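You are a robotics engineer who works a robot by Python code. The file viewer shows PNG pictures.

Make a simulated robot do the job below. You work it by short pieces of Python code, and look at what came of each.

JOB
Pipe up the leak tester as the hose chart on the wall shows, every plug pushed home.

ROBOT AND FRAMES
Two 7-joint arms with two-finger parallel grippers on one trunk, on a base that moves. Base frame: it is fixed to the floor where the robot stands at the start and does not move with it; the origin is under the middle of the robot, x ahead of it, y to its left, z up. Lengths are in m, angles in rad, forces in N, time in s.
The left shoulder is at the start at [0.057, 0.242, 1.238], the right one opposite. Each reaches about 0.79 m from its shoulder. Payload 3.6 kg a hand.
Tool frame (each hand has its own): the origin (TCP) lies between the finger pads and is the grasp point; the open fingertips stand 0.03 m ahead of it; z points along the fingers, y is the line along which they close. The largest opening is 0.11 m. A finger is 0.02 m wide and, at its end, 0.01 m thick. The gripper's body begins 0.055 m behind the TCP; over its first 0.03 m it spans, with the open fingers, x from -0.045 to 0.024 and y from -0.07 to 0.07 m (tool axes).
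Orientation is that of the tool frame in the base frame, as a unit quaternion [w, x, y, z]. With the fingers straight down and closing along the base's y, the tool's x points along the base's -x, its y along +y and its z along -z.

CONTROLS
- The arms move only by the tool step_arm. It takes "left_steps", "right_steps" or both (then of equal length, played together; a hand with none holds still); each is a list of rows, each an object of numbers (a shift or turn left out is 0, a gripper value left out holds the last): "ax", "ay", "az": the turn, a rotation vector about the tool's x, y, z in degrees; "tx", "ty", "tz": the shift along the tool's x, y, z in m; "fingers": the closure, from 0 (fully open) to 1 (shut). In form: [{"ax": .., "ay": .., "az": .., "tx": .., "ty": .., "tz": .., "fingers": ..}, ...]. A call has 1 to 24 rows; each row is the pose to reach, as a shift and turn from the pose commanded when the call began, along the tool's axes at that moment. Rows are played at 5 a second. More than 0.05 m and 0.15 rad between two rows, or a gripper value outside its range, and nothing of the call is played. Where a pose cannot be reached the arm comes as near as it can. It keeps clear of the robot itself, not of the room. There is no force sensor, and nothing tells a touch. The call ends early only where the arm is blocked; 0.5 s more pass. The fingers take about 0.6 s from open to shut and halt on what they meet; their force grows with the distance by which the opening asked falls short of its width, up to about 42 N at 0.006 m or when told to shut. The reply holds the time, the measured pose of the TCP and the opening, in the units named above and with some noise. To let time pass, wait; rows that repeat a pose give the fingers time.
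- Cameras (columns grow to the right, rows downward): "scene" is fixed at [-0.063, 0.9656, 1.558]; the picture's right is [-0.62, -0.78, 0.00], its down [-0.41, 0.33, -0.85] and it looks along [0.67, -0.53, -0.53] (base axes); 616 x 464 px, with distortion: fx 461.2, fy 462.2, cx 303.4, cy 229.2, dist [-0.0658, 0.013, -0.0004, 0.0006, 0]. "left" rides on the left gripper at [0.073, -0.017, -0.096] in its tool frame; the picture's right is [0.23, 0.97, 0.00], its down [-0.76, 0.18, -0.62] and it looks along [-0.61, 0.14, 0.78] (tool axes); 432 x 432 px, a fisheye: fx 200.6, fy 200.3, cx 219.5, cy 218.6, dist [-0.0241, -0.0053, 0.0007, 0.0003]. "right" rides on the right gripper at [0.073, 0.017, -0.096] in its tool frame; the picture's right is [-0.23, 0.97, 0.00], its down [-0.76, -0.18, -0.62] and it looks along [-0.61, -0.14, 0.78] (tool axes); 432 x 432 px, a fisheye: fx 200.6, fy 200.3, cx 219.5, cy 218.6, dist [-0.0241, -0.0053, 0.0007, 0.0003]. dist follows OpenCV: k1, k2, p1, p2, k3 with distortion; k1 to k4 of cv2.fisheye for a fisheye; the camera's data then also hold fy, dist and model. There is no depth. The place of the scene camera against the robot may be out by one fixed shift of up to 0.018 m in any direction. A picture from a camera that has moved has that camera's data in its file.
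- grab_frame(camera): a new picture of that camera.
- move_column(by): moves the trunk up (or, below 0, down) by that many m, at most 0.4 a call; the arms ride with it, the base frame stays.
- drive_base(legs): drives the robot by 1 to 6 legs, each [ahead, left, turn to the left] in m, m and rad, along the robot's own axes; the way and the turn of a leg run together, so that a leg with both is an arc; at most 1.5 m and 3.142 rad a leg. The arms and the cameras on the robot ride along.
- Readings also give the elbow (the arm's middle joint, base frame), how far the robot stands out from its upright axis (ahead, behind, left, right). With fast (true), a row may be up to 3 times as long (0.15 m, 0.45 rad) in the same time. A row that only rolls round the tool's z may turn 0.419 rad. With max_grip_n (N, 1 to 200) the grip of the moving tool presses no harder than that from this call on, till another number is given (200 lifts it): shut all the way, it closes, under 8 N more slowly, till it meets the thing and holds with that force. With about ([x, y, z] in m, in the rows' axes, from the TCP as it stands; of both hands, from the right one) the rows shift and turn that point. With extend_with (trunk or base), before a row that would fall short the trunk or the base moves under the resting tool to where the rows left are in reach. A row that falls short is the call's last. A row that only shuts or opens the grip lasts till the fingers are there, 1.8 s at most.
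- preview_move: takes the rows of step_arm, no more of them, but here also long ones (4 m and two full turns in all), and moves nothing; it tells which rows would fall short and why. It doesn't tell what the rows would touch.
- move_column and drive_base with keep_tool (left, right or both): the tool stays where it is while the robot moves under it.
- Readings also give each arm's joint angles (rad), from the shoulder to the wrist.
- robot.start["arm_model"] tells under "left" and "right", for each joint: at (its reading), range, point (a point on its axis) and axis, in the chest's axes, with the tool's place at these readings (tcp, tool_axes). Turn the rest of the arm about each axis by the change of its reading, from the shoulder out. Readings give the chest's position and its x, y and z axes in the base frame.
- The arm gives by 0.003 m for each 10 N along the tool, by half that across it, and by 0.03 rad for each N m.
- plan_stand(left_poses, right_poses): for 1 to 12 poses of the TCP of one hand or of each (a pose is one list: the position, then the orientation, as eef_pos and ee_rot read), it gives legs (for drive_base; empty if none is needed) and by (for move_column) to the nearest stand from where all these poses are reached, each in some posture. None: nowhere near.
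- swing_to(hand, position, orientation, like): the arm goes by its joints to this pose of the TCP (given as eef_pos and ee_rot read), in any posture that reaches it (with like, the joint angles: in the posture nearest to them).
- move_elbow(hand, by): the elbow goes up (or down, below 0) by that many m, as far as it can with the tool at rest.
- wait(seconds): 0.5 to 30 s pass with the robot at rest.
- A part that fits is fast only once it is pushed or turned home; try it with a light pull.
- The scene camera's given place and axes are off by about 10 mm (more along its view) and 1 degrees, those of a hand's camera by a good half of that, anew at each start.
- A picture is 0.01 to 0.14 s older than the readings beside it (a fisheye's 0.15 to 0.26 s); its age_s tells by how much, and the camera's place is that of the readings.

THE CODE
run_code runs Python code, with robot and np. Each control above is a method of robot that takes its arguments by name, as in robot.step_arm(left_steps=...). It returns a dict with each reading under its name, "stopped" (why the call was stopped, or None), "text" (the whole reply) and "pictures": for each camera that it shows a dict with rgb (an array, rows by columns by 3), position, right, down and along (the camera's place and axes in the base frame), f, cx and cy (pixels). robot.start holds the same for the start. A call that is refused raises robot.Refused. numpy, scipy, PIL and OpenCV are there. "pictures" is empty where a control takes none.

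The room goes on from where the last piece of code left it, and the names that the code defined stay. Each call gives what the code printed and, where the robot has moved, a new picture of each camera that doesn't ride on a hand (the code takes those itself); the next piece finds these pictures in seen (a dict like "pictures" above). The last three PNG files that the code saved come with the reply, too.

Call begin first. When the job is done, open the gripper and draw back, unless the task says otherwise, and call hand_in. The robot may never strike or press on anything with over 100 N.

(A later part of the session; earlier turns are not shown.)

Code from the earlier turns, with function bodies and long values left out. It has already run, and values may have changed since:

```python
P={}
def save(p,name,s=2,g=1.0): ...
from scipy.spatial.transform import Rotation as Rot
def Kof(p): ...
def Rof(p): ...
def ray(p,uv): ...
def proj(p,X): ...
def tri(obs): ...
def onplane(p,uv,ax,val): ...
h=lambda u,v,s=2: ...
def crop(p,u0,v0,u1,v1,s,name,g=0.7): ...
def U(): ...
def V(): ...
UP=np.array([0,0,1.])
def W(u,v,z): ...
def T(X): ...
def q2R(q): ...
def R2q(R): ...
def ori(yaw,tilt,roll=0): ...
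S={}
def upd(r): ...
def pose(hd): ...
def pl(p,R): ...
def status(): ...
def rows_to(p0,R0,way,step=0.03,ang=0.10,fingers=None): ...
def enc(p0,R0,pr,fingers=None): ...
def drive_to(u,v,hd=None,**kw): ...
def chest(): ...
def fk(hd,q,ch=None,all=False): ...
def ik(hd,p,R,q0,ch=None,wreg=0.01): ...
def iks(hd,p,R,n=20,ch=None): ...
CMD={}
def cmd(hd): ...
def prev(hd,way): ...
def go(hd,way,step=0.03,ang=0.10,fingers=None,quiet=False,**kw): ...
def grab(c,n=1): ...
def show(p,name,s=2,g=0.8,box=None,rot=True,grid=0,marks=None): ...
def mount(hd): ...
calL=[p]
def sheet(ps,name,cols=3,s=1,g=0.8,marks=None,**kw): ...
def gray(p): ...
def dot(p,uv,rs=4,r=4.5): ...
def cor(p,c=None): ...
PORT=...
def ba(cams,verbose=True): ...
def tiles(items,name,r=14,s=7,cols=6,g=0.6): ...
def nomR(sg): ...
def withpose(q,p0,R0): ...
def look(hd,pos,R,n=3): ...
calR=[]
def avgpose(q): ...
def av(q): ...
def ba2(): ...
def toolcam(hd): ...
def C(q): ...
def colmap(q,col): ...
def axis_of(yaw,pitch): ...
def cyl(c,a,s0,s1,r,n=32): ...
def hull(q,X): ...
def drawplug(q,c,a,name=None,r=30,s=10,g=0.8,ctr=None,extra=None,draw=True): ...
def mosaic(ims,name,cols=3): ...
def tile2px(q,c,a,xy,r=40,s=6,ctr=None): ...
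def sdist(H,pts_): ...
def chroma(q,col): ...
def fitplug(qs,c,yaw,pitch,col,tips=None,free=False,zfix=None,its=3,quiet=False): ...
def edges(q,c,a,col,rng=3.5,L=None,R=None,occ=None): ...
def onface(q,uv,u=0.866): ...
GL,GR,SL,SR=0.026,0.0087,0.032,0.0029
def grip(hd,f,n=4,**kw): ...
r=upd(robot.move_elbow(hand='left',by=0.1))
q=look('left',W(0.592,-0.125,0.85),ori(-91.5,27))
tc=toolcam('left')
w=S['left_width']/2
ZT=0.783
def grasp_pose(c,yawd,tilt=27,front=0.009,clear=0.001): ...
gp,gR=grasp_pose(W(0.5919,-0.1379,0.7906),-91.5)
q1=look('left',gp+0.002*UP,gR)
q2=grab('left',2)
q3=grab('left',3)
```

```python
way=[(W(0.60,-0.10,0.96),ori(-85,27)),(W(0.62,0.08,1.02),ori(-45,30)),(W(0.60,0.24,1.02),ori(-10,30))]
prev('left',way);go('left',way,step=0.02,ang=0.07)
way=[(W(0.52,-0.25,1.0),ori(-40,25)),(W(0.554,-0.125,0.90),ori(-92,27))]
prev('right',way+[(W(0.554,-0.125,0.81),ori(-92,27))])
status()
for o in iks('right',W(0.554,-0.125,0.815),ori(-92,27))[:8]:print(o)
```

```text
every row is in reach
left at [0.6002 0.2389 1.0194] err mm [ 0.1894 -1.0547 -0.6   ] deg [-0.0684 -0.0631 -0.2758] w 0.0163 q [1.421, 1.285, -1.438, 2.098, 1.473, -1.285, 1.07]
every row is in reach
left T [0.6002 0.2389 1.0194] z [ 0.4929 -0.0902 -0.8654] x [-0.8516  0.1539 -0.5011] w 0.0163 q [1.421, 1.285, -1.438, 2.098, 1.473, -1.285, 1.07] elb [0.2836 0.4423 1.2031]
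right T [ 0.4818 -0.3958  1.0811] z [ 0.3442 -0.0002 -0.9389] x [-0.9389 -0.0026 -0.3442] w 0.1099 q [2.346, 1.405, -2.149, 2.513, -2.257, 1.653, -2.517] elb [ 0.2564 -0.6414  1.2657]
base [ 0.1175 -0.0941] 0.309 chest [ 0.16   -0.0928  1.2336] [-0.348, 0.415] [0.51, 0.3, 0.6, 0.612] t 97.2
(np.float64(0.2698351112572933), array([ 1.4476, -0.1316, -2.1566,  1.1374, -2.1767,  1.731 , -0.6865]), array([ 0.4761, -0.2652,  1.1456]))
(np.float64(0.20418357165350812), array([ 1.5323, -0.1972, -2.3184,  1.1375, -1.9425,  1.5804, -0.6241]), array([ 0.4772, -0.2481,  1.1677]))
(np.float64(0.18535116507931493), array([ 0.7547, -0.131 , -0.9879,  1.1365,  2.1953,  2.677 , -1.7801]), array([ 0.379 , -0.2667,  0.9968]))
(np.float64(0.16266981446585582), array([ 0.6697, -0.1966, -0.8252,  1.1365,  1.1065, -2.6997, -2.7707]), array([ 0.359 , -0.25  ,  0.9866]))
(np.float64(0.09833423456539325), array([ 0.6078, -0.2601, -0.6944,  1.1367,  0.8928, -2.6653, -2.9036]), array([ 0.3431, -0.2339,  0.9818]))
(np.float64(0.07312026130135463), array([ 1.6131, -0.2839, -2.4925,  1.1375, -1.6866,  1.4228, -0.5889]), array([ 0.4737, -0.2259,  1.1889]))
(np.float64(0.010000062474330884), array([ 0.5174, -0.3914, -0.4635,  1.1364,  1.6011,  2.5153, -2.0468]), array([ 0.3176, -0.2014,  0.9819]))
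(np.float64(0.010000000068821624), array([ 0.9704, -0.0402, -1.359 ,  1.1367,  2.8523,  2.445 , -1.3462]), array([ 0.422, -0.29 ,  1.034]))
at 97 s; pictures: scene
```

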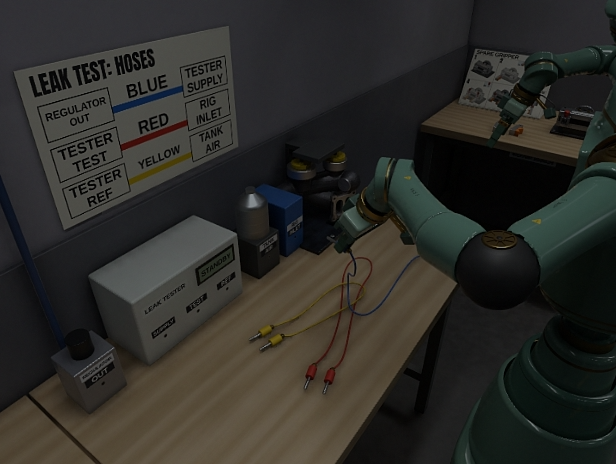

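```python
r=upd(robot.drive_base(legs=[[0.01,0.10,0.0]]));print(r['stopped']);CMD.clear()
way=[(W(0.52,-0.2,1.0),ori(-40,25)),(W(0.554,-0.125,0.90),ori(-92,27))]
prev('right',way+[(W(0.554,-0.125,0.81),ori(-92,27))])
go('right',way,fingers=0.7)
qa=look('right',W(0.554,-0.125,0.86),ori(-92,27));status()
show(qa,'r.png',2.4,0.7,grid=20,marks=proj(C(qa),W(0.5539,-0.1354,0.7905)))
```

```text
None
right hand would fall short: row 1 (row 1: joint 4 at its end (1 is at the shoulder); short by 0.121 m and 0.646 rad; another posture of the arm reaches the last pose; with extend_with the robot looks for a place from which the rows are in reach)
right at [ 0.4957 -0.2857  1.0715] err mm [ -58.338  -160.7231  171.5   ] deg [ 5.2062  4.9842 86.9447] w 0.0333 q [2.292, 1.316, -2.149, 2.51, -2.307, 1.632, -2.332]
right at [ 0.5528 -0.124   0.8604] err mm [-1.2392  0.9937  0.4   ] deg [-0.1348 -0.0757 -0.1143] w 0.0333 q [1.463, 0.278, -1.951, 1.593, -2.513, 1.976, -0.749]
left T [0.6065 0.3385 1.0202] z [ 0.4929 -0.0902 -0.8654] x [-0.8516  0.1539 -0.5011] w 0.0163 q [1.419, 1.285, -1.436, 2.098, 1.473, -1.285, 1.07] elb [0.2915 0.5425 1.2072]
right T [ 0.5529 -0.1239  0.8605] z [-0.0152 -0.456  -0.8898] x [ 0.0319  0.8893 -0.4563] w 0.0333 q [1.463, 0.279, -1.951, 1.595, -2.513, 1.976, -0.749] elb [ 0.4907 -0.292   1.156 ]
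base [0.128  0.0067] 0.303 chest [0.1677 0.0073 1.2337] [-0.347, 0.416] [0.51, 0.309, 0.601, 0.371] t 104.5
at 105 s; pictures: scene, r.png
```

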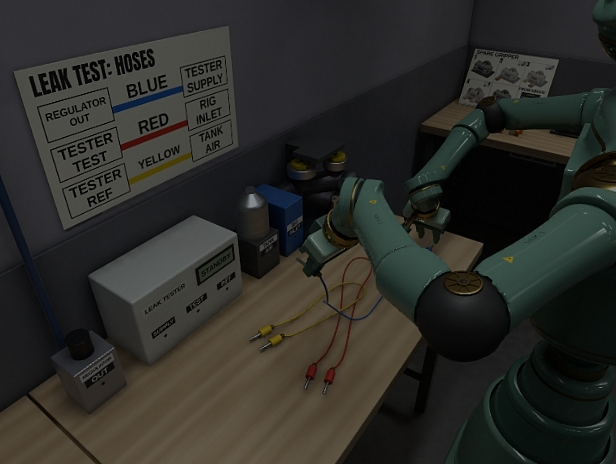

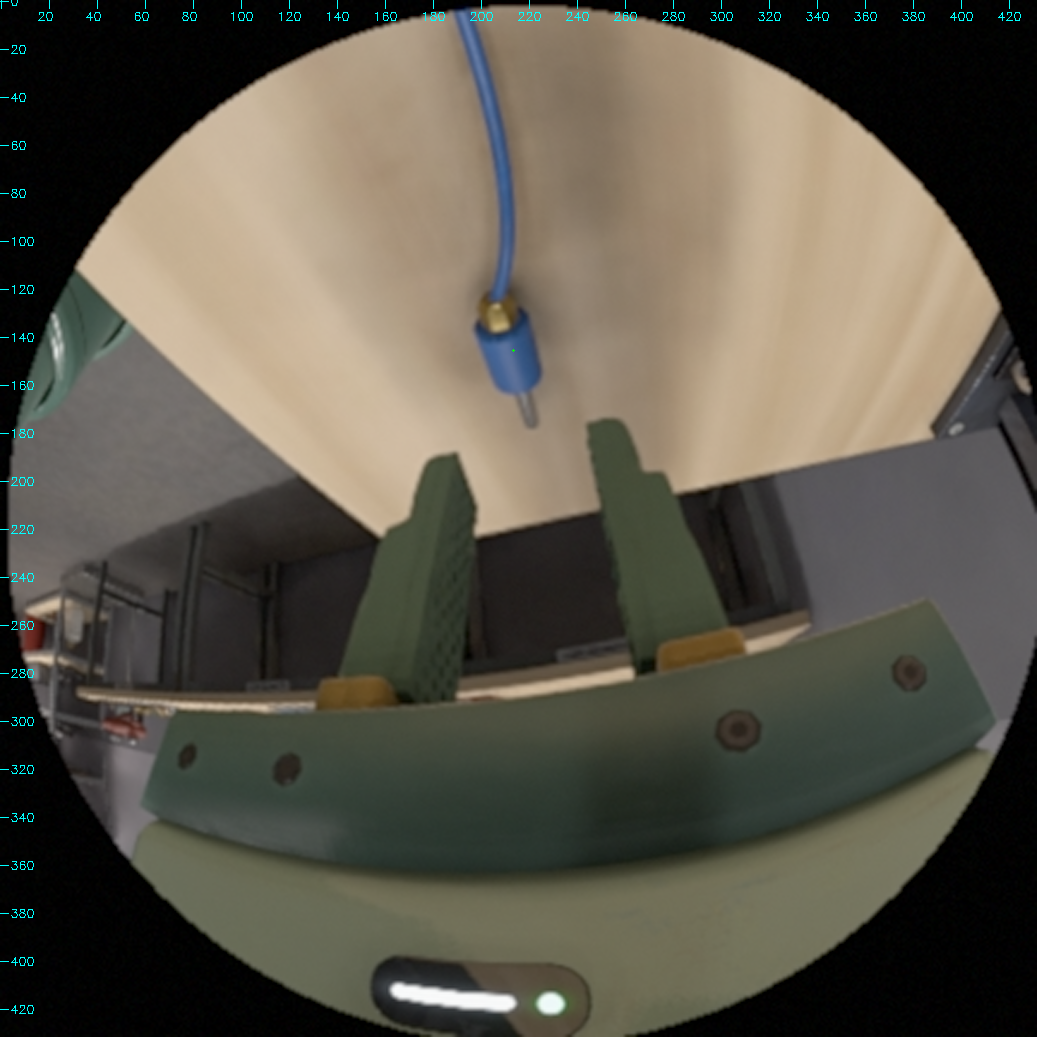

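```python
def go(hd,way,step=0.03,ang=0.10,fingers=None,quiet=False,tol=0.012,**kw):
    if isinstance(way,tuple):way=[way]
    p0,R0=cmd(hd);pr=rows_to(p0,R0,way,step,ang)
    while pr:
        part,pr=pr[:24],pr[24:]
        p0,R0=cmd(hd)
        r=upd(robot.step_arm(**{hd+'_steps':enc(p0,R0,part,fingers)},**kw))
        CMD[hd]=part[-1];p,R=pose(hd)
        if r['stopped'] or np.linalg.norm(p-part[-1][0])>tol or Rot.from_matrix(R.T@part[-1][1]).magnitude()>0.06:
            print('STOP',r['stopped']);print(r['text']);CMD.pop(hd,None);raise RuntimeError('short')
    if not quiet:print(hd,'at',T(p),'err mm',np.round(1000*T(p-way[-1][0]),1),'deg',np.round(np.degrees(T(Rot.from_matrix(R@way[-1][1].T).as_rotvec())),2),'w',S[hd+'_width'],'q',S[hd+'_joint angles'])
    return r
x=fitplug([C(qa)],W(0.5539,-0.1354,0.7905),np.radians(-92),0,'b',zfix=0.7906)
drawplug(C(qa),x[:3],axis_of(x[3],np.radians(-5)),'a.png',r=40,s=8)
gp,gR=grasp_pose(x[:3],-92.5);print(T(gp))
go('right',(gp+0.012*UP,gR),step=0.01)
q1=look('right',gp+0.002*UP,gR)
x1=fitplug([C(q1)],x[:3],x[3],0,'b',zfix=0.7906)
pp,RR=avgpose(q1);print('plug in tool',RR.T@(x1[:3]-pp))
show(q1,'r.png',6,0.6,box=(140,120,300,280),grid=10)
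```

```text
c [ 0.5527 -0.1344  0.7906] yaw -93.8 pitch -0.0 L,R,SL [0.026  0.0085 0.032 ] n [86] res 0.12358220467113368
[ 0.5532 -0.1218  0.8144]
right at [ 0.5524 -0.1203  0.8254] err mm [-0.8  1.5 -1. ] deg [-0.13 -0.03 -0.12] w 0.0333 q [1.389, 0.241, -1.965, 1.499, -2.529, 1.918, -0.735]
right at [ 0.5532 -0.1213  0.8164] err mm [-0.1  0.5  0. ] deg [-0.13 -0.03 -0.12] w 0.0333 q [1.368, 0.234, -1.969, 1.473, -2.534, 1.901, -0.731]
c [ 0.5536 -0.1337  0.7906] yaw -94.2 pitch -0.0 L,R,SL [0.026  0.0085 0.032 ] n [91] res 0.11203244163930279
plug in tool [0.0013 0.0009 0.0292]
at 107 s; pictures: scene, a.png, r.png
```

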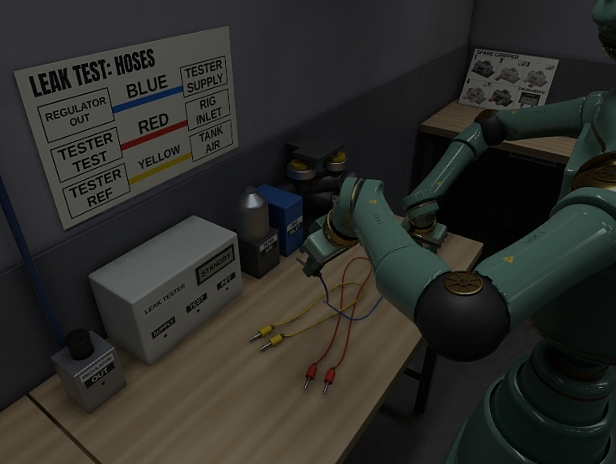

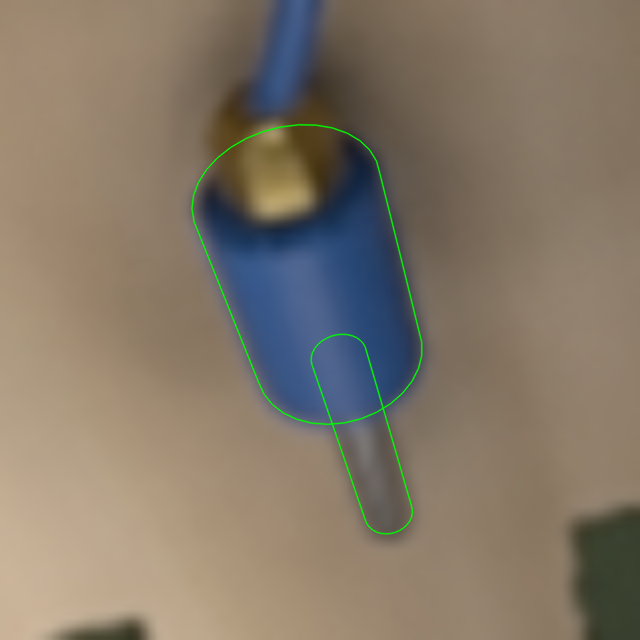

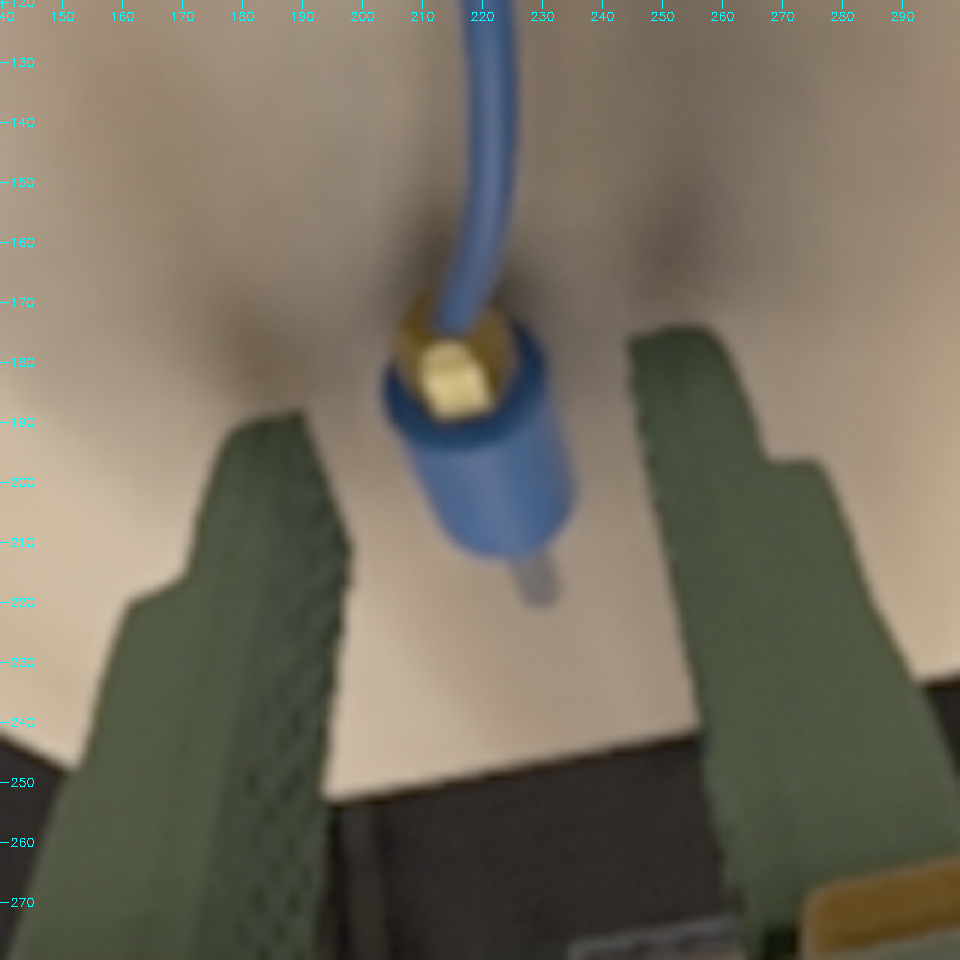

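```python
go('right',(gp-0.0015*UP+0.0005*U(),gR))
grip('right',1.0)
q2=grab('right',2)
go('right',(gp+0.05*UP,gR),step=0.01);upd(robot.wait(seconds=0.6))
q3r=grab('right',3);q3l=grab('left',3);print(S['right_width'])
mosaic([show(z,None,4,0.6,box=(160,130,290,260),grid=10) for z in(q2,q3r,q3l)],'l.png',3)
```

```text
right at [ 0.5527 -0.1213  0.8129] err mm [-1.   0.5  0. ] deg [-0.11 -0.02 -0.05] w 0.0333 q [1.363, 0.232, -1.969, 1.463, -2.534, 1.892, -0.735]
right w 0.0162 None
right at [ 0.5527 -0.1206  0.864 ] err mm [-0.5  1.2 -0.4] deg [-0.11 -0.02 -0.05] w 0.0164 q [1.478, 0.265, -1.96, 1.59, -2.485, 1.972, -0.737]
0.0164
at 111 s; pictures: scene, l.png
```

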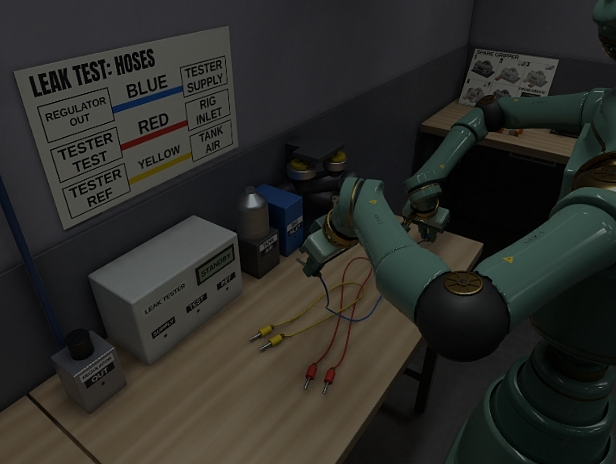

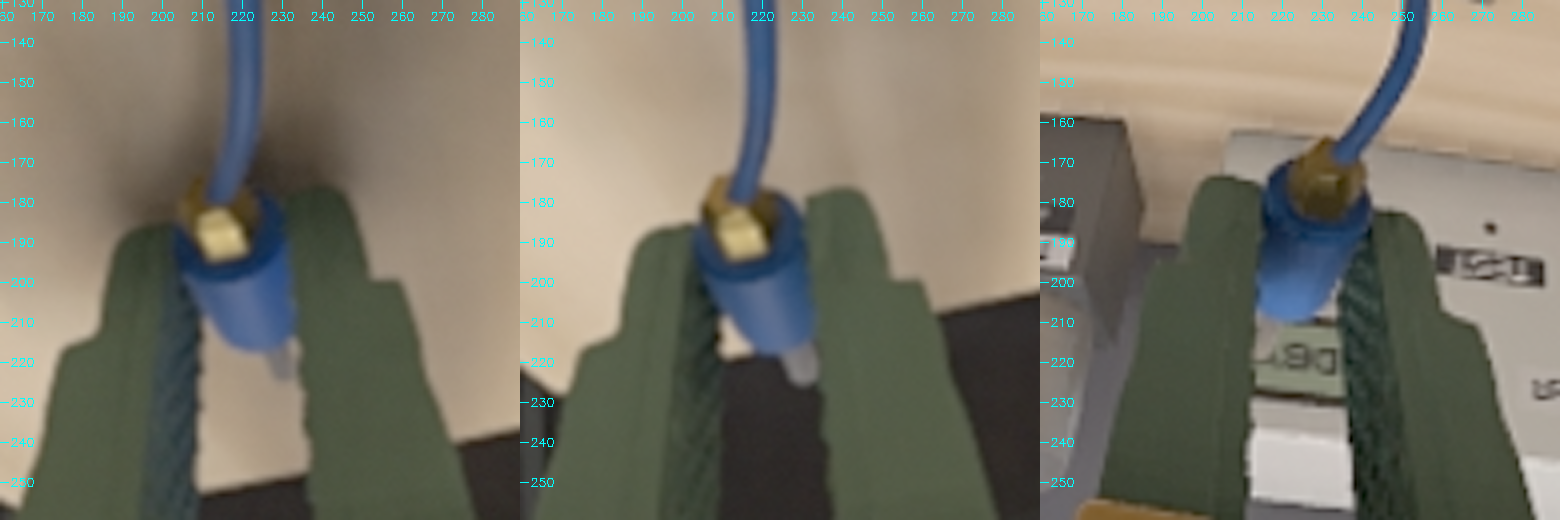

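```python
way=[(W(0.56,-0.11,0.95),ori(-85,27)),(W(0.60,-0.02,1.02),ori(-30,30)),(W(0.62,0.08,1.04),ori(20,35)),(W(0.62,0.14,1.04),ori(45,45))]
prev('right',way)
prev('left',[(W(0.62,0.29,1.04),ori(-45,45))])
go('right',way,step=0.02,ang=0.07)
go('left',(W(0.62,0.29,1.04),ori(-45,45)),step=0.02,ang=0.07)
upd(robot.wait(seconds=0.8))
ql=grab('left',3);qr=grab('right',3);status()
mosaic([show(z,None,2,0.7,grid=20) for z in(ql,qr)],'l.png',2)
```

```text
every row is in reach
every row is in reach
right at [0.6196 0.1404 1.0396] err mm [-0.4  0.4 -0.4] deg [-0.19  0.16 -0.01] w 0.0163 q [1.796, 0.094, -1.868, 1.707, -2.517, 0.976, -2.185]
left at [0.6212 0.291  1.0398] err mm [ 1.2  1.  -0.2] deg [-0.07 -0.07  0.25] w 0.0159 q [1.332, 1.307, -1.353, 2.009, 1.763, -0.836, 0.068]
left T [0.6211 0.2911 1.0395] z [ 0.5018 -0.498  -0.7072] x [-0.5024  0.4977 -0.707 ] w 0.0159 q [1.332, 1.307, -1.353, 2.009, 1.763, -0.838, 0.07] elb [0.2846 0.5434 1.1983]
right T [0.6196 0.1405 1.0396] z [ 0.4996  0.4978 -0.709 ] x [-0.501  -0.5017 -0.7052] w 0.0163 q [1.796, 0.093, -1.868, 1.707, -2.517, 0.976, -2.185] elb [ 0.503  -0.2336  1.2543]
base [0.128  0.0067] 0.303 chest [0.1686 0.0067 1.2311] [-0.347, 0.416] [0.53, 0.309, 0.604, 0.307] t 123.7
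at 124 s; pictures: scene, l.png
```

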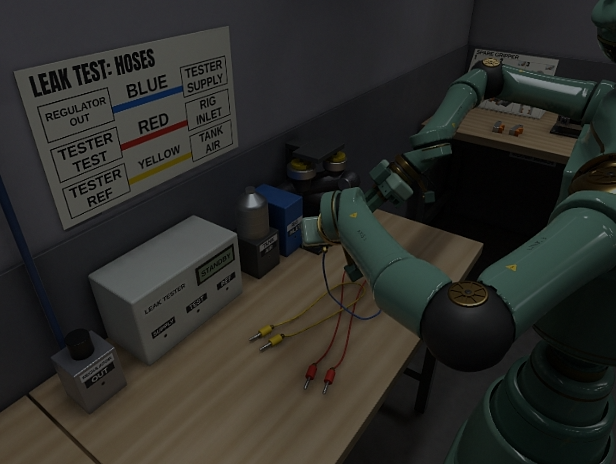

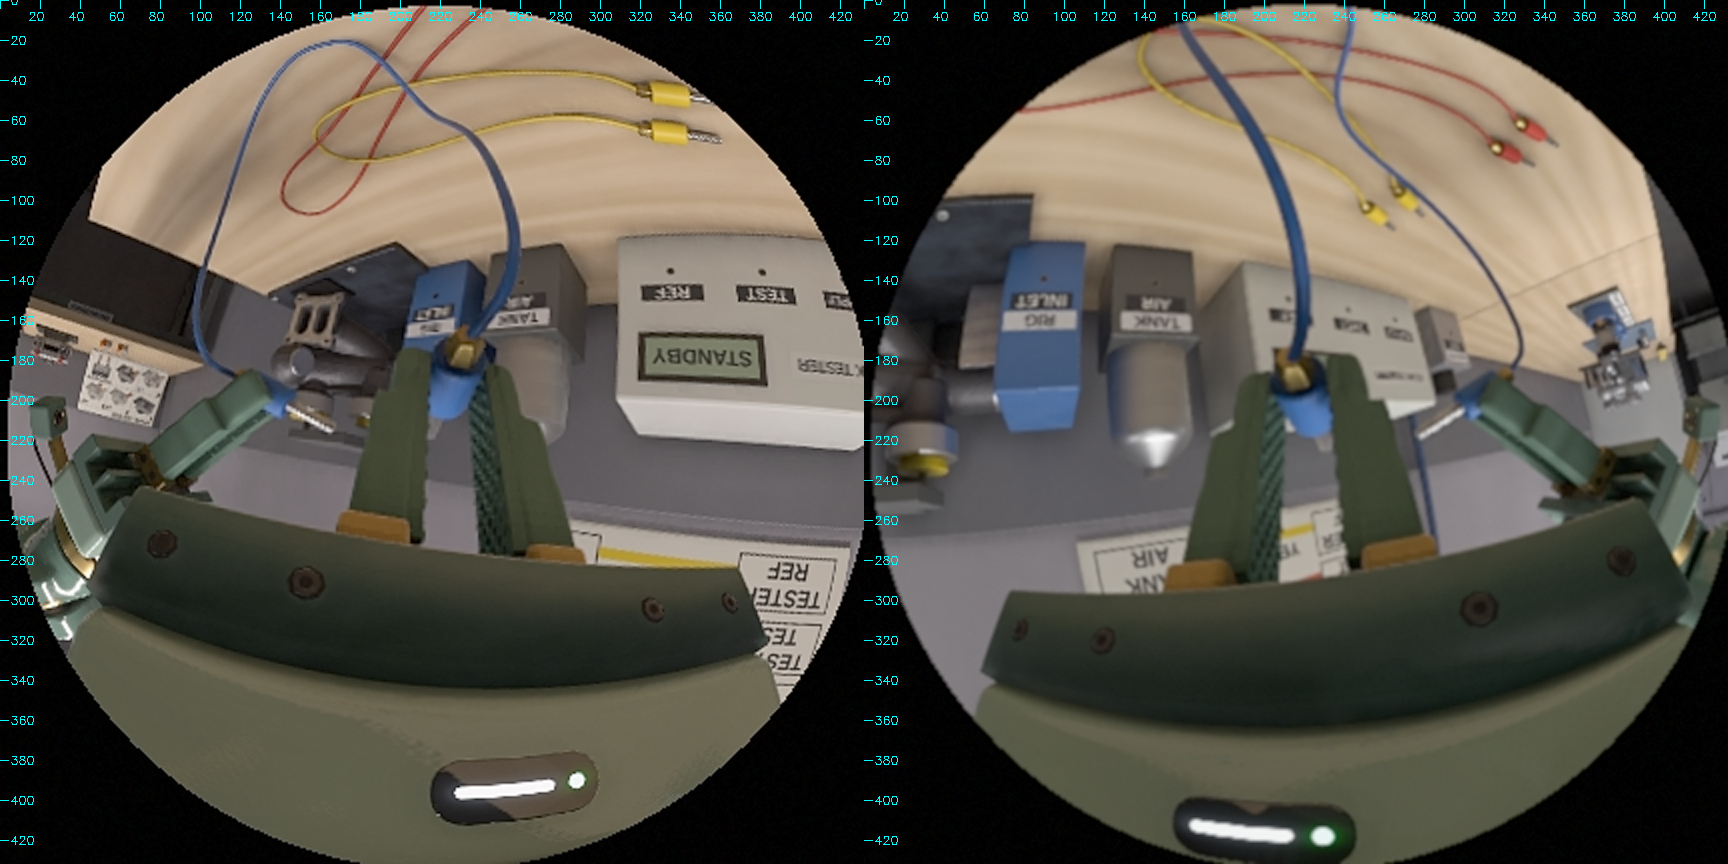

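```python
def fingerlines(pp,RR,w,zt=0.029):
    return [np.array([pp+RR@np.array([x,s*w/2,z]) for x,z in[(-.01,-0.01),(-.01,zt),(.01,zt),(.01,-0.01)]]) for s in(-1,1)]
ims=[]
for q,other,oq in((ql,'right',qr),(qr,'left',ql)):
    pp,RR=avgpose(oq);c=pp+RR@np.array([0,0,0.0255]);a=RR@np.array([-np.cos(np.radians(32)),0,np.sin(np.radians(32))])
    ims.append(drawplug(C(q),c,a,r=36,s=10,g=0.6,extra=fingerlines(pp,RR,0.0164)))
for q in(qr,ql):
    pp,RR=avgpose(q);c=pp+RR@np.array([0,0,0.0255]);a=RR@np.array([-np.cos(np.radians(32)),0,np.sin(np.radians(32))])
    ims.append(drawplug(C(q),c,a,r=36,s=10,g=0.6))
mosaic(ims,'a.png',2)
```

```text
at 124 s; pictures: a.png
```

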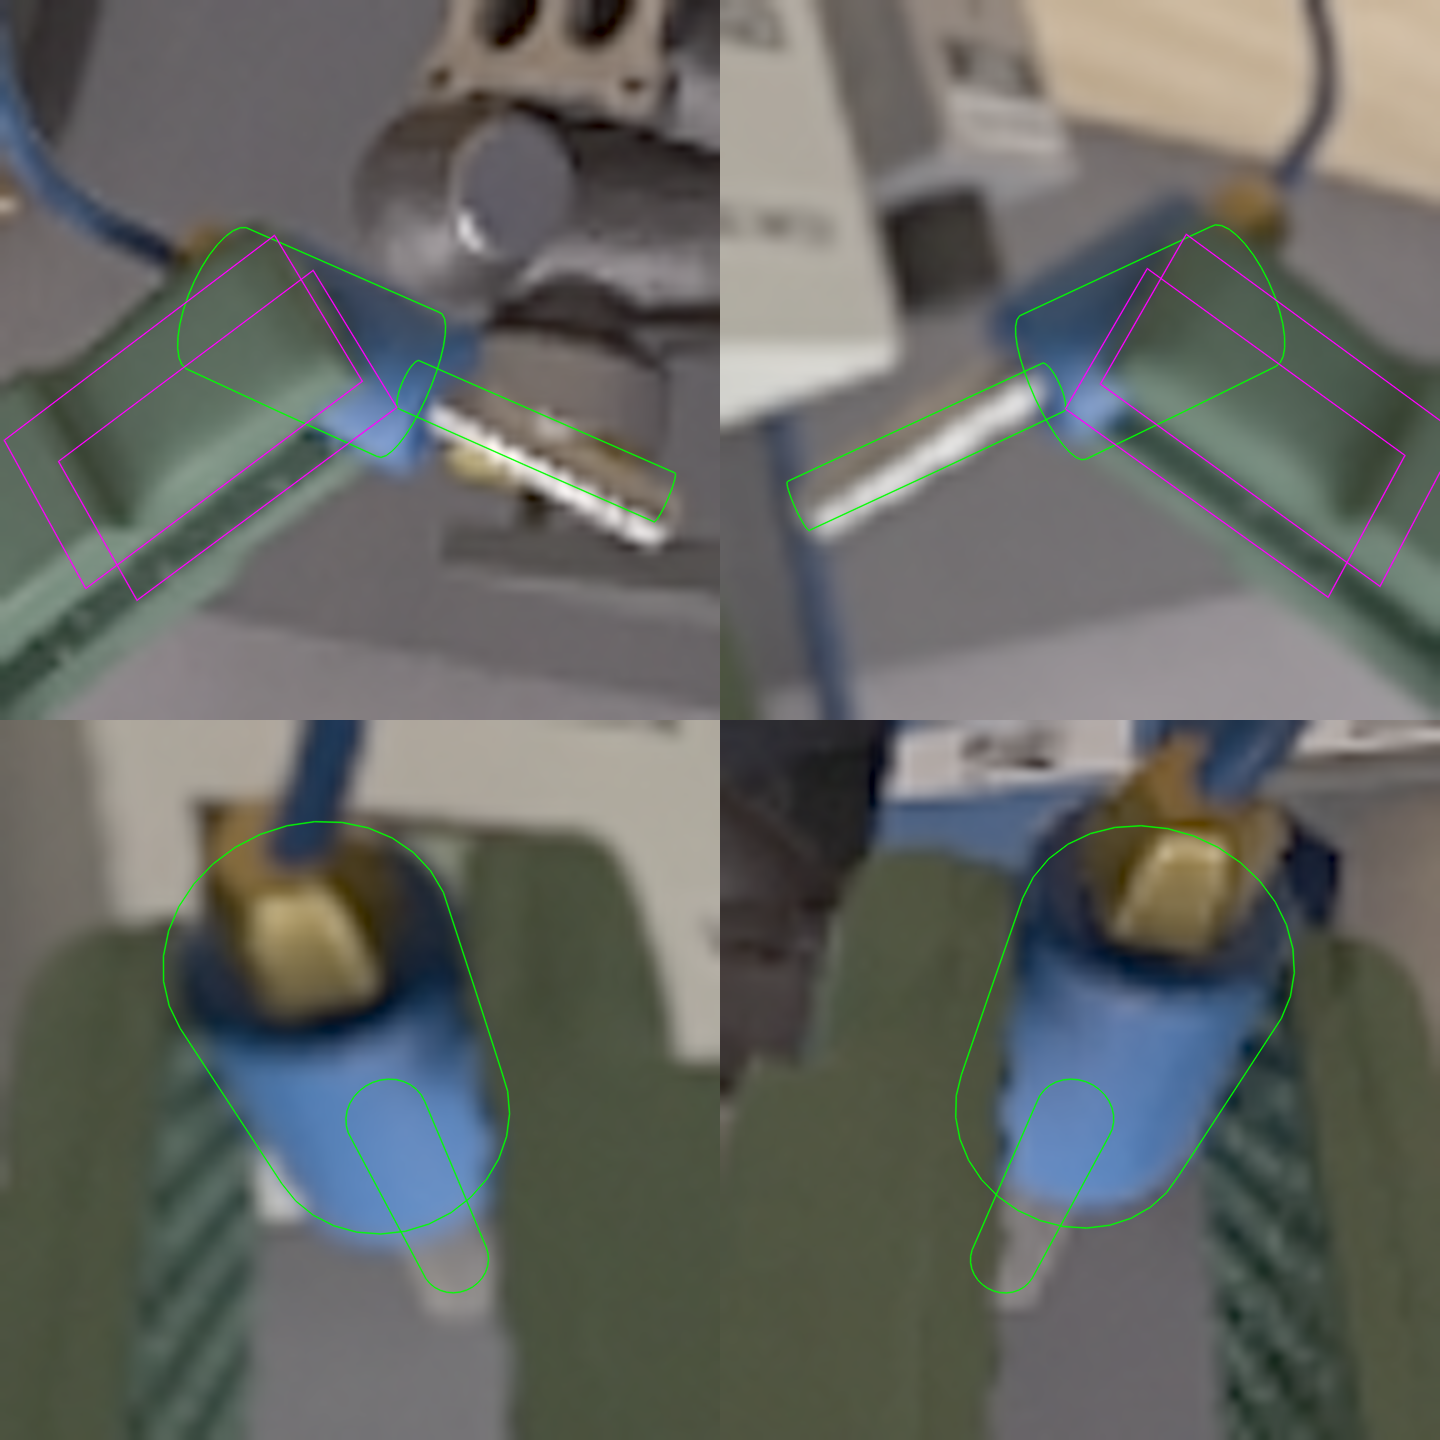

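```python
def go2(wl,wr,step=0.03,ang=0.10,fingers=None,**kw):
    (pl0,Rl0),(pr0,Rr0)=cmd('left'),cmd('right')
    n=max(len(rows_to(pl0,Rl0,[wl],step,ang)),len(rows_to(pr0,Rr0,[wr],step,ang)))
    def mk(p0,R0,w):
        rv=Rot.from_matrix(R0.T@w[1]).as_rotvec()
        return [(p0+(w[0]-p0)*i/n,R0@Rot.from_rotvec(rv*i/n).as_matrix()) for i in range(1,n+1)]
    A,B=mk(pl0,Rl0,wl),mk(pr0,Rr0,wr)
    for i in range(0,n,24):
        a,b=A[i:i+24],B[i:i+24]
        r=upd(robot.step_arm(left_steps=enc(*cmd('left'),a,fingers),right_steps=enc(*cmd('right'),b,fingers),**kw))
        CMD['left']=a[-1];CMD['right']=b[-1]
        for hd in('left','right'):
            p,R=pose(hd)
            if r['stopped'] or np.linalg.norm(p-CMD[hd][0])>0.012:
                print(r['text']);CMD.clear();raise RuntimeError('short')
    print('go2 ok',S['left_width'],S['right_width'],S['time_s'])
go2((W(0.60,0.32,1.11),ori(-10,32)),(W(0.60,-0.02,1.11),ori(10,32)),fingers=1.0,max_grip_n=15)
ql=grab('left',1);qr=grab('right',1)
drive_to(0.13,0.47);CMD.clear();status()
ql2=grab('left',1);qr2=grab('right',1)
mosaic([show(z,None,4,0.6,box=(170,140,280,250),grid=10) for z in(ql,ql2,qr,qr2)],'l.png',4)
```

```text
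go2 ok 0.0166 0.017 126.2
left T [0.5983 0.7886 1.1091] z [ 0.5235 -0.0924 -0.847 ] x [-0.8342  0.1469 -0.5316] w 0.0166 q [1.611, 1.276, -1.361, 2.173, 1.71, -1.517, 1.18] elb [0.2959 1.0061 1.2355]
right T [0.5988 0.448  1.1095] z [ 0.5229  0.0958 -0.847 ] x [-0.8335 -0.1507 -0.5316] w 0.017 q [2.054, 0.374, -1.841, 2.019, -2.32, 1.501, -2.009] elb [0.4779 0.1512 1.3368]
base [0.1279 0.4715] 0.31 chest [0.1673 0.4725 1.2366] [-0.349, 0.414] [0.503, 0.308, 0.599, 0.393] t 129.7
at 130 s; pictures: scene, l.png
```

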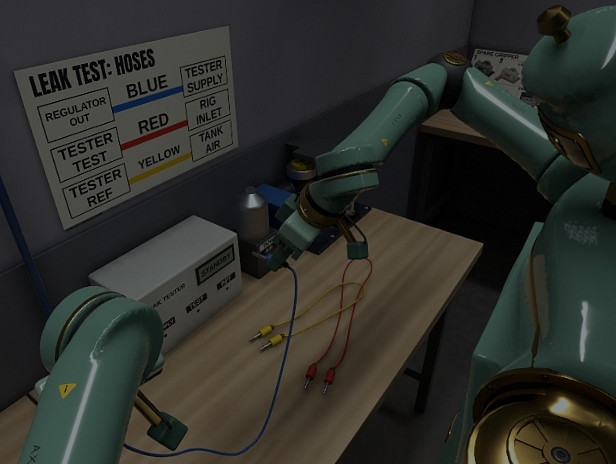

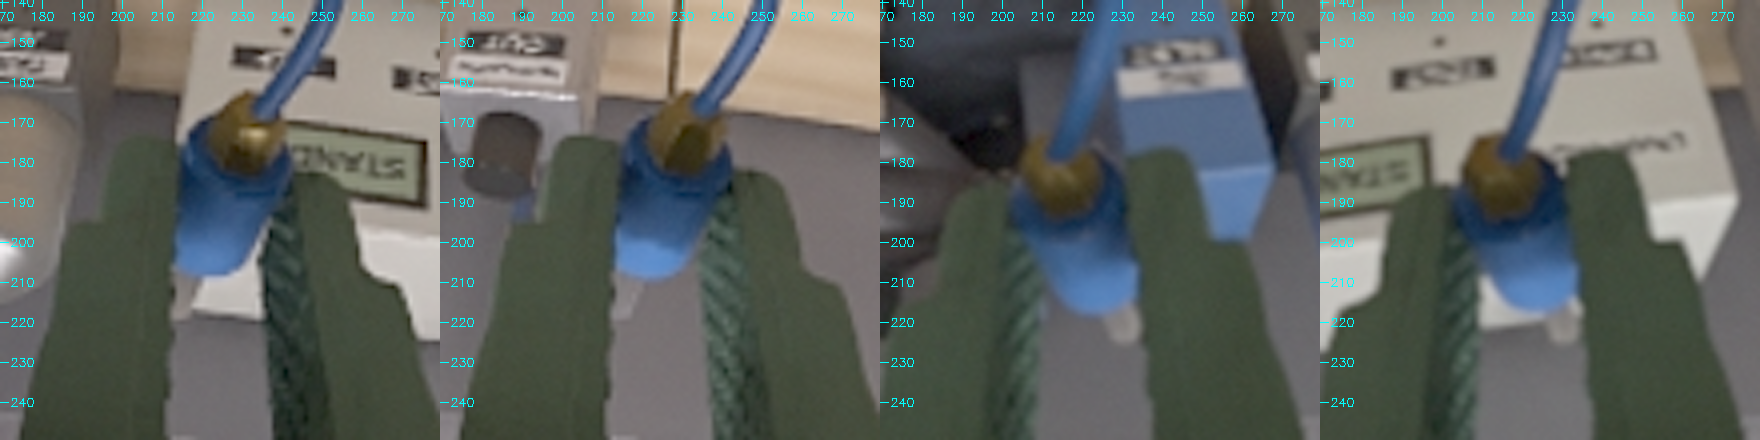

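```python
prev('left',[(W(0.72,0.72,0.82),ori(0,27))]);prev('right',[(W(0.71,0.52,0.88),ori(40,35))])
go2((W(0.60,0.76,1.04),ori(-5,30)),(W(0.60,0.49,1.04),ori(15,32)))
go2((W(0.72,0.72,0.86),ori(0,27)),(W(0.69,0.52,0.90),ori(35,35)),step=0.025)
go('left',(W(0.72,0.72,0.8175),ori(0,27)),step=0.01)
qr=grab('right',2)
grip('left',0.72)
ql=grab('left',2);qr2=grab('right',2);status()
mosaic([show(z,None,1.5,0.7,grid=20) for z in(ql,qr2)],'l.png',2)
```

```text
every row is in reach
every row is in reach
go2 ok 0.0166 0.017 131.5
go2 ok 0.0166 0.0164 134.4
left at [0.7212 0.7209 0.8179] err mm [1.2 0.9 0.4] deg [ 0.07 -0.02 -0.21] w 0.0166 q [1.154, 0.609, -1.527, 1.288, 1.096, -1.031, 1.19]
left w 0.0308 None
left T [0.7209 0.7205 0.8179] z [ 0.4542 -0.0006 -0.8909] x [-0.8909  0.0039 -0.4542] w 0.0308 q [1.155, 0.609, -1.527, 1.292, 1.096, -1.035, 1.194] elb [0.4146 0.8723 1.0959]
right T [0.6901 0.5211 0.9   ] z [ 0.4683  0.3309 -0.8193] x [-0.671  -0.4701 -0.5734] w 0.0164 q [1.559, 0.147, -1.997, 1.377, -2.409, 0.817, -2.302] elb [0.4994 0.2158 1.1835]
base [0.1278 0.4713] 0.31 chest [0.1668 0.4735 1.2362] [-0.349, 0.414] [0.62, 0.308, 0.464, 0.333] t 137.0
at 137 s; pictures: scene, l.png
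```

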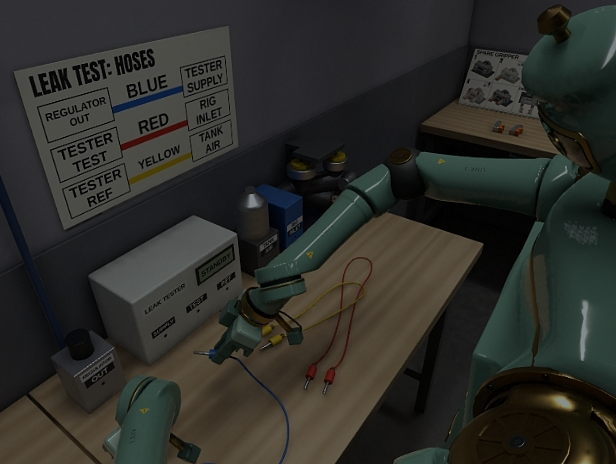

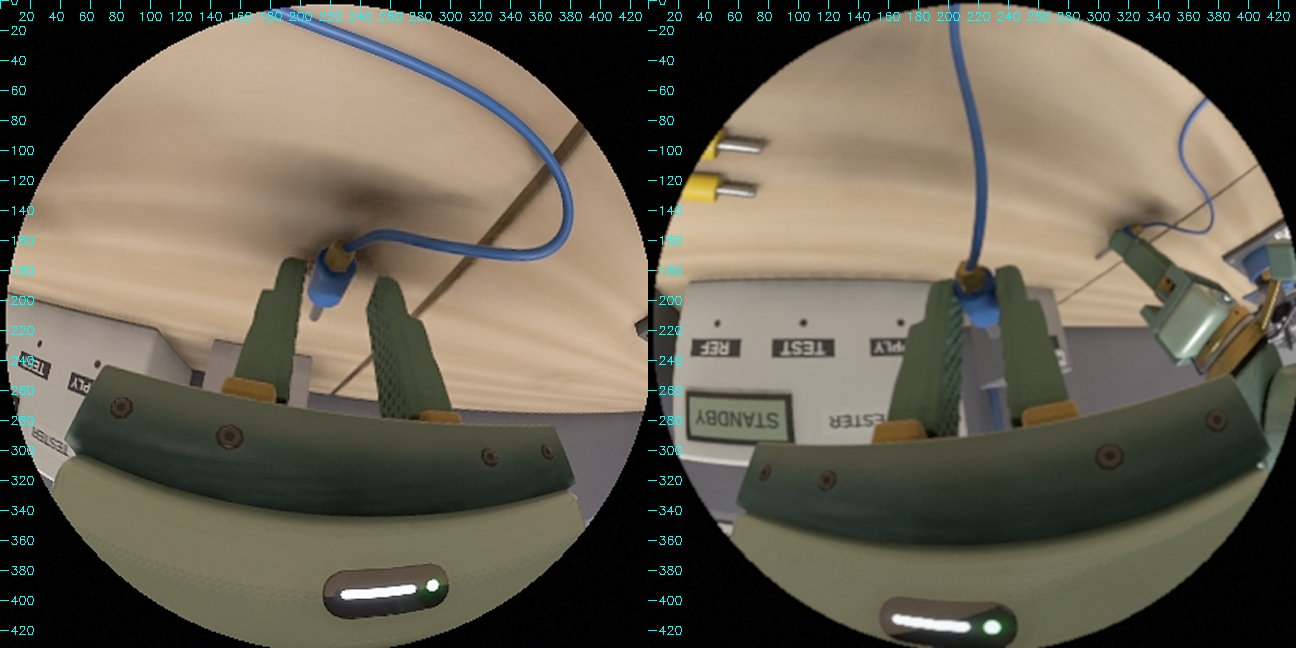

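```python
ql=grab('left',3)
x=fitplug([C(ql)],W(0.733,0.719,0.7906),0,0,'b',zfix=0.7906)
gp,gR=grasp_pose(x[:3],0,tilt=21,front=0.009,clear=0.0);print(T(gp))
go('left',(gp+0.004*UP,gR),step=0.005)
for dz in(0.002,0.0,-0.002,-0.004):
    go('left',(gp+dz*UP,gR),quiet=True);q=grab('left',2)
    pp,RR=avgpose(q);tcq=dict(toolcam('left'),rgb=q['rgb'])
    # plug centre in image
    xx=fitplug([C(q)],x[:3],x[3],0,'b',zfix=0.7906,quiet=True)
    print(dz,T(pose('left')[0]),T(pp),proj(C(q),xx[:3]),RR.T@(xx[:3]-pp))
qr3=grab('right',2)
mosaic([show(z,None,5,0.6,box=(170,140,280,250),grid=10) for z in(q,qr2,qr3)],'l.png',3);print(S['right_width'])
```

```text
c [0.7314 0.7164 0.7906] yaw -1.3 pitch -0.0 L,R,SL [0.026  0.0086 0.032 ] n [95] res 0.10394601547532928
[0.721  0.7164 0.8137]
left at [0.721  0.7175 0.8174] err mm [-0.   1.1 -0.3] deg [-0.14 -0.06 -0.21] w 0.0308 q [1.183, 0.564, -1.52, 1.204, 1.272, -1.11, 1.094]
0.002 [0.7216 0.717  0.816 ] [0.7211 0.717  0.8162] [223.5356 190.8672] [-0.0003 -0.0007  0.0276]
0.0 [0.7215 0.7182 0.814 ] [0.7215 0.718  0.814 ] [223.8325 192.448 ] [-0.     -0.0006  0.0252]
-0.002 [0.721  0.7176 0.8123] [0.7206 0.7184 0.8118] [223.1044 194.531 ] [-0.0004 -0.0011  0.0229]
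-0.004 [0.7213 0.7177 0.8118] [0.7209 0.7185 0.8113] [222.8344 196.2244] [-0.0017 -0.0009  0.0229]
0.0164
at 140 s; pictures: scene, l.png
```

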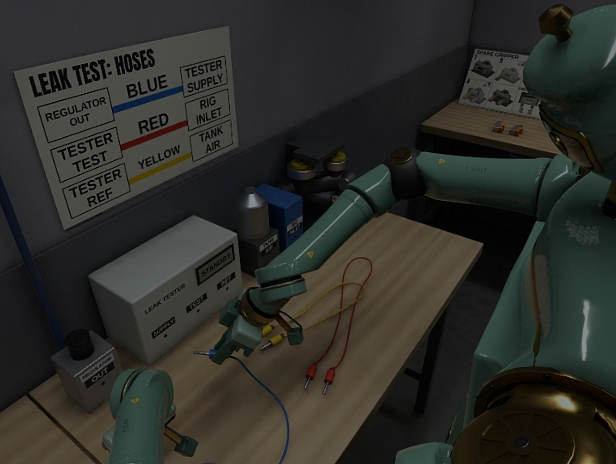

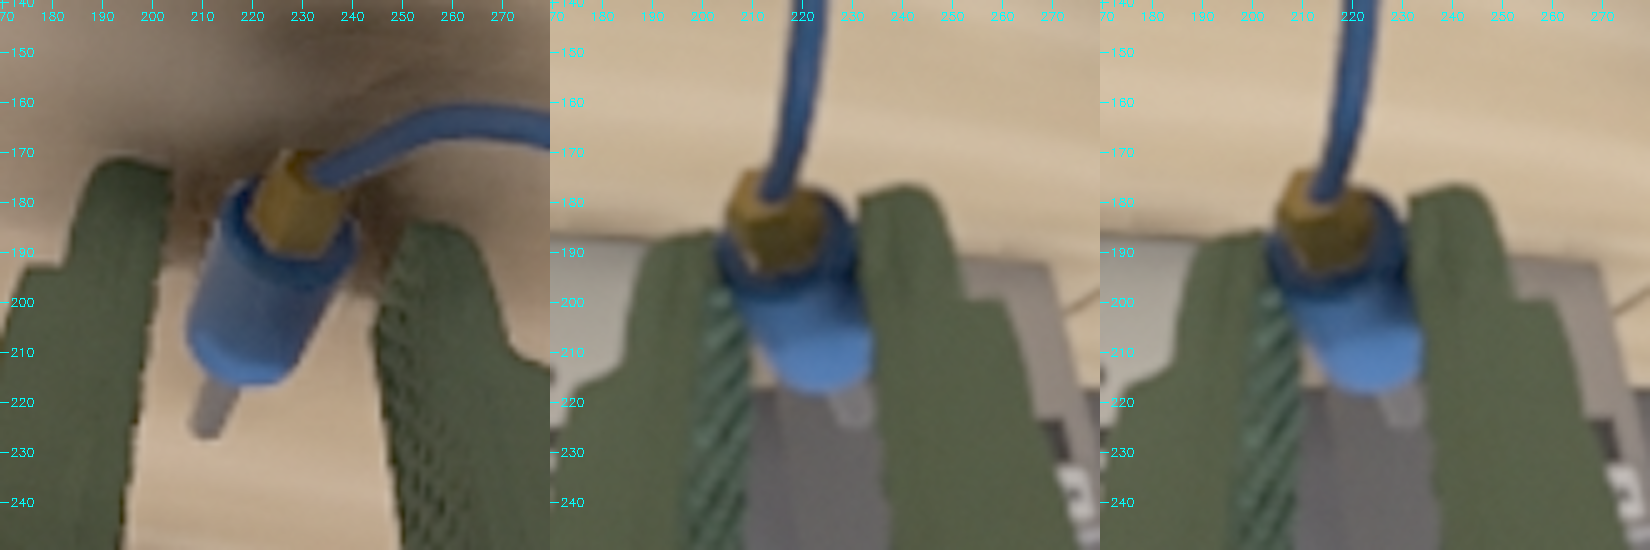

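```python
go('left',(gp-0.002*UP-0.001*V(),gR))
grip('left',1.0,max_grip_n=30)
q2=grab('left',2)
go('left',(gp+0.04*UP,gR),step=0.012)
def pre_pose(port,tilt,gap,ct=np.array([0,0,0.023]),yaw=0):
    R=ori(yaw,tilt);return PORT[port]-U()*(gap+SL+GL/2)-R@ct,R
wl=pre_pose('reg',26,0.025);print(T(wl[0]))
wr=(W(0.745,0.545,0.875),ori(45,35))
prev('left',[wl]);prev('right',[wr])
go2(wl,wr,step=0.015);upd(robot.wait(seconds=0.6))
ql=grab('left',3);qr=grab('right',3);status()
mosaic([show(z,None,2,0.7,grid=20) for z in(ql,qr)],'l.png',2)
```

```text
left at [0.7204 0.7153 0.812 ] err mm [-0.6 -0.1  0.3] deg [-0.12  0.06 -0.2 ] w 0.0308 q [1.189, 0.55, -1.552, 1.182, 1.272, -1.08, 1.094]
left w 0.0164 None
left at [0.7217 0.718  0.8537] err mm [0.7 1.6 0. ] deg [-0.1   0.17 -0.2 ] w 0.0164 q [1.248, 0.609, -1.529, 1.3, 1.332, -1.192, 1.147]
[0.7859 0.683  0.8509]
every row is in reach
every row is in reach
go2 ok 0.0164 0.0164 145.3
left T [0.7878 0.6839 0.8511] z [ 0.4332 -0.0034 -0.9013] x [-0.9013  0.0041 -0.4333] w 0.0164 q [1.258, 0.363, -1.485, 0.913, 1.293, -1.068, 0.974] elb [0.4576 0.8069 1.1129]
right T [0.7454 0.5467 0.8758] z [ 0.4045  0.4036 -0.8206] x [-0.5841 -0.5764 -0.5714] w 0.0164 q [1.473, -0.047, -2.025, 0.853, -1.758, 0.588, -3.012] elb [0.4918 0.2799 1.1564]
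base [0.1278 0.4713] 0.31 chest [0.1658 0.4731 1.2352] [-0.349, 0.414] [0.686, 0.308, 0.393, 0.302] t 145.9
at 146 s; pictures: scene, l.png
```

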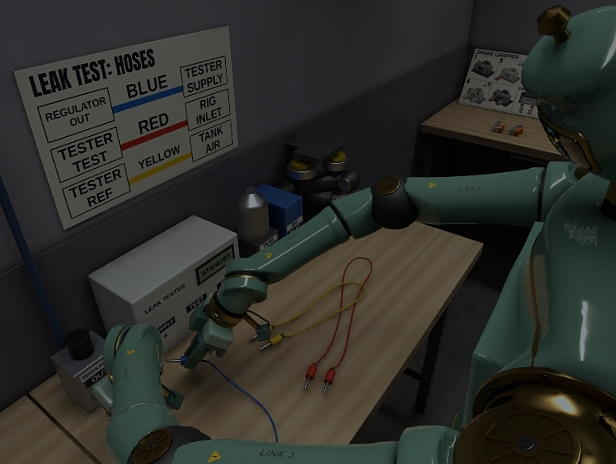

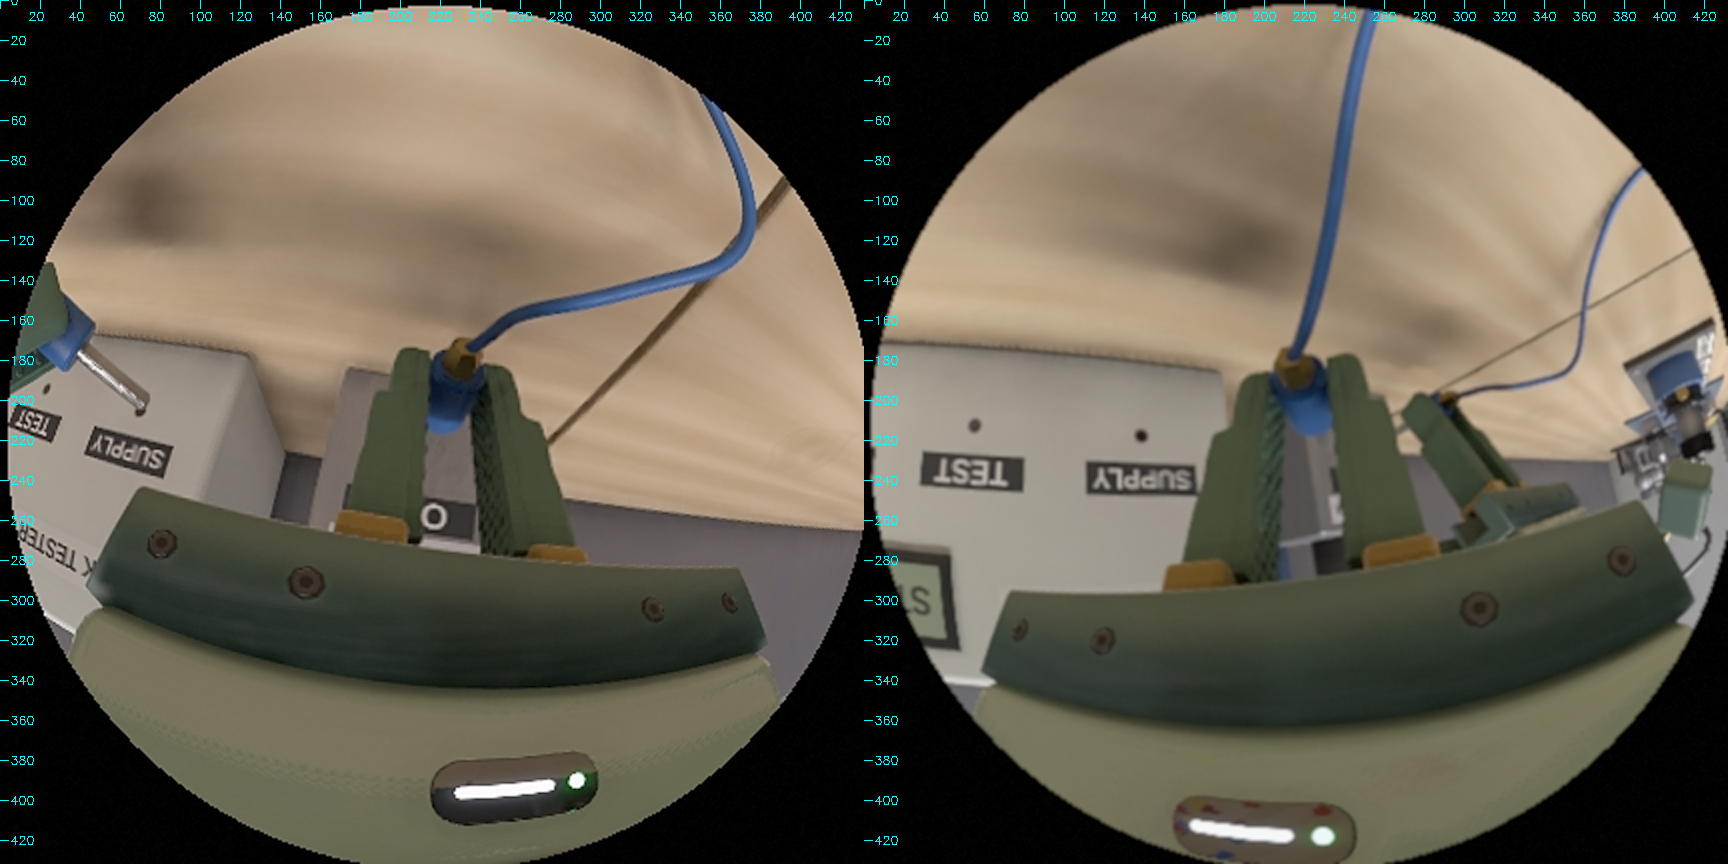

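```python
def camat(hd,p,R):
    q=dict(P[hd]);q['cam']=hd;return cor(withpose(q,p,R))
for c in[(0.76,0.555,0.885,30,50),(0.76,0.56,0.89,40,58),(0.77,0.56,0.87,15,40),(0.75,0.57,0.885,50,60)]:
    pw,Rw=W(*c[:3]),ori(*c[3:]);cq=camat('right',pw,Rw)
    print(c,T(cq['position']),np.linalg.norm(cq['position']-PORT['reg']),proj(cq,[PORT['reg'],PORT['reg']-0.05*U()]).ravel(),'tip',T(pw+Rw@np.array([-0.039,0,0.049])));prev('right',[(pw,Rw)])
show(ql,'l.png',10,0.8,box=(185,160,265,250),grid=10,marks=proj(C(ql),PORT['reg']))
```

```text
(0.76, 0.555, 0.885, 30, 50) [0.6594 0.5149 0.8876] 0.27244755276493976 [271.1278 173.6748 295.5318 161.2743] tip [0.8142 0.5863 0.8834]
every row is in reach
(0.76, 0.56, 0.89, 40, 58) [0.6684 0.5034 0.8776] 0.27112307438753275 [243.7646 158.3719 270.7466 147.5358] tip [0.8077 0.6    0.8971]
every row is in reach
(0.77, 0.56, 0.87, 15, 40) [0.6644 0.5478 0.8911] 0.2502063297649125 [308.0654 193.0854 330.1441 176.4557] tip [0.8293 0.5759 0.8575]
every row is in reach
(0.75, 0.57, 0.885, 50, 60) [0.67   0.4988 0.8689] 0.27175363184191914 [212.7521 164.5043 240.5122 154.4942] tip [0.7898 0.6174 0.8943]
every row is in reach
at 146 s; pictures: scene, l.png
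```

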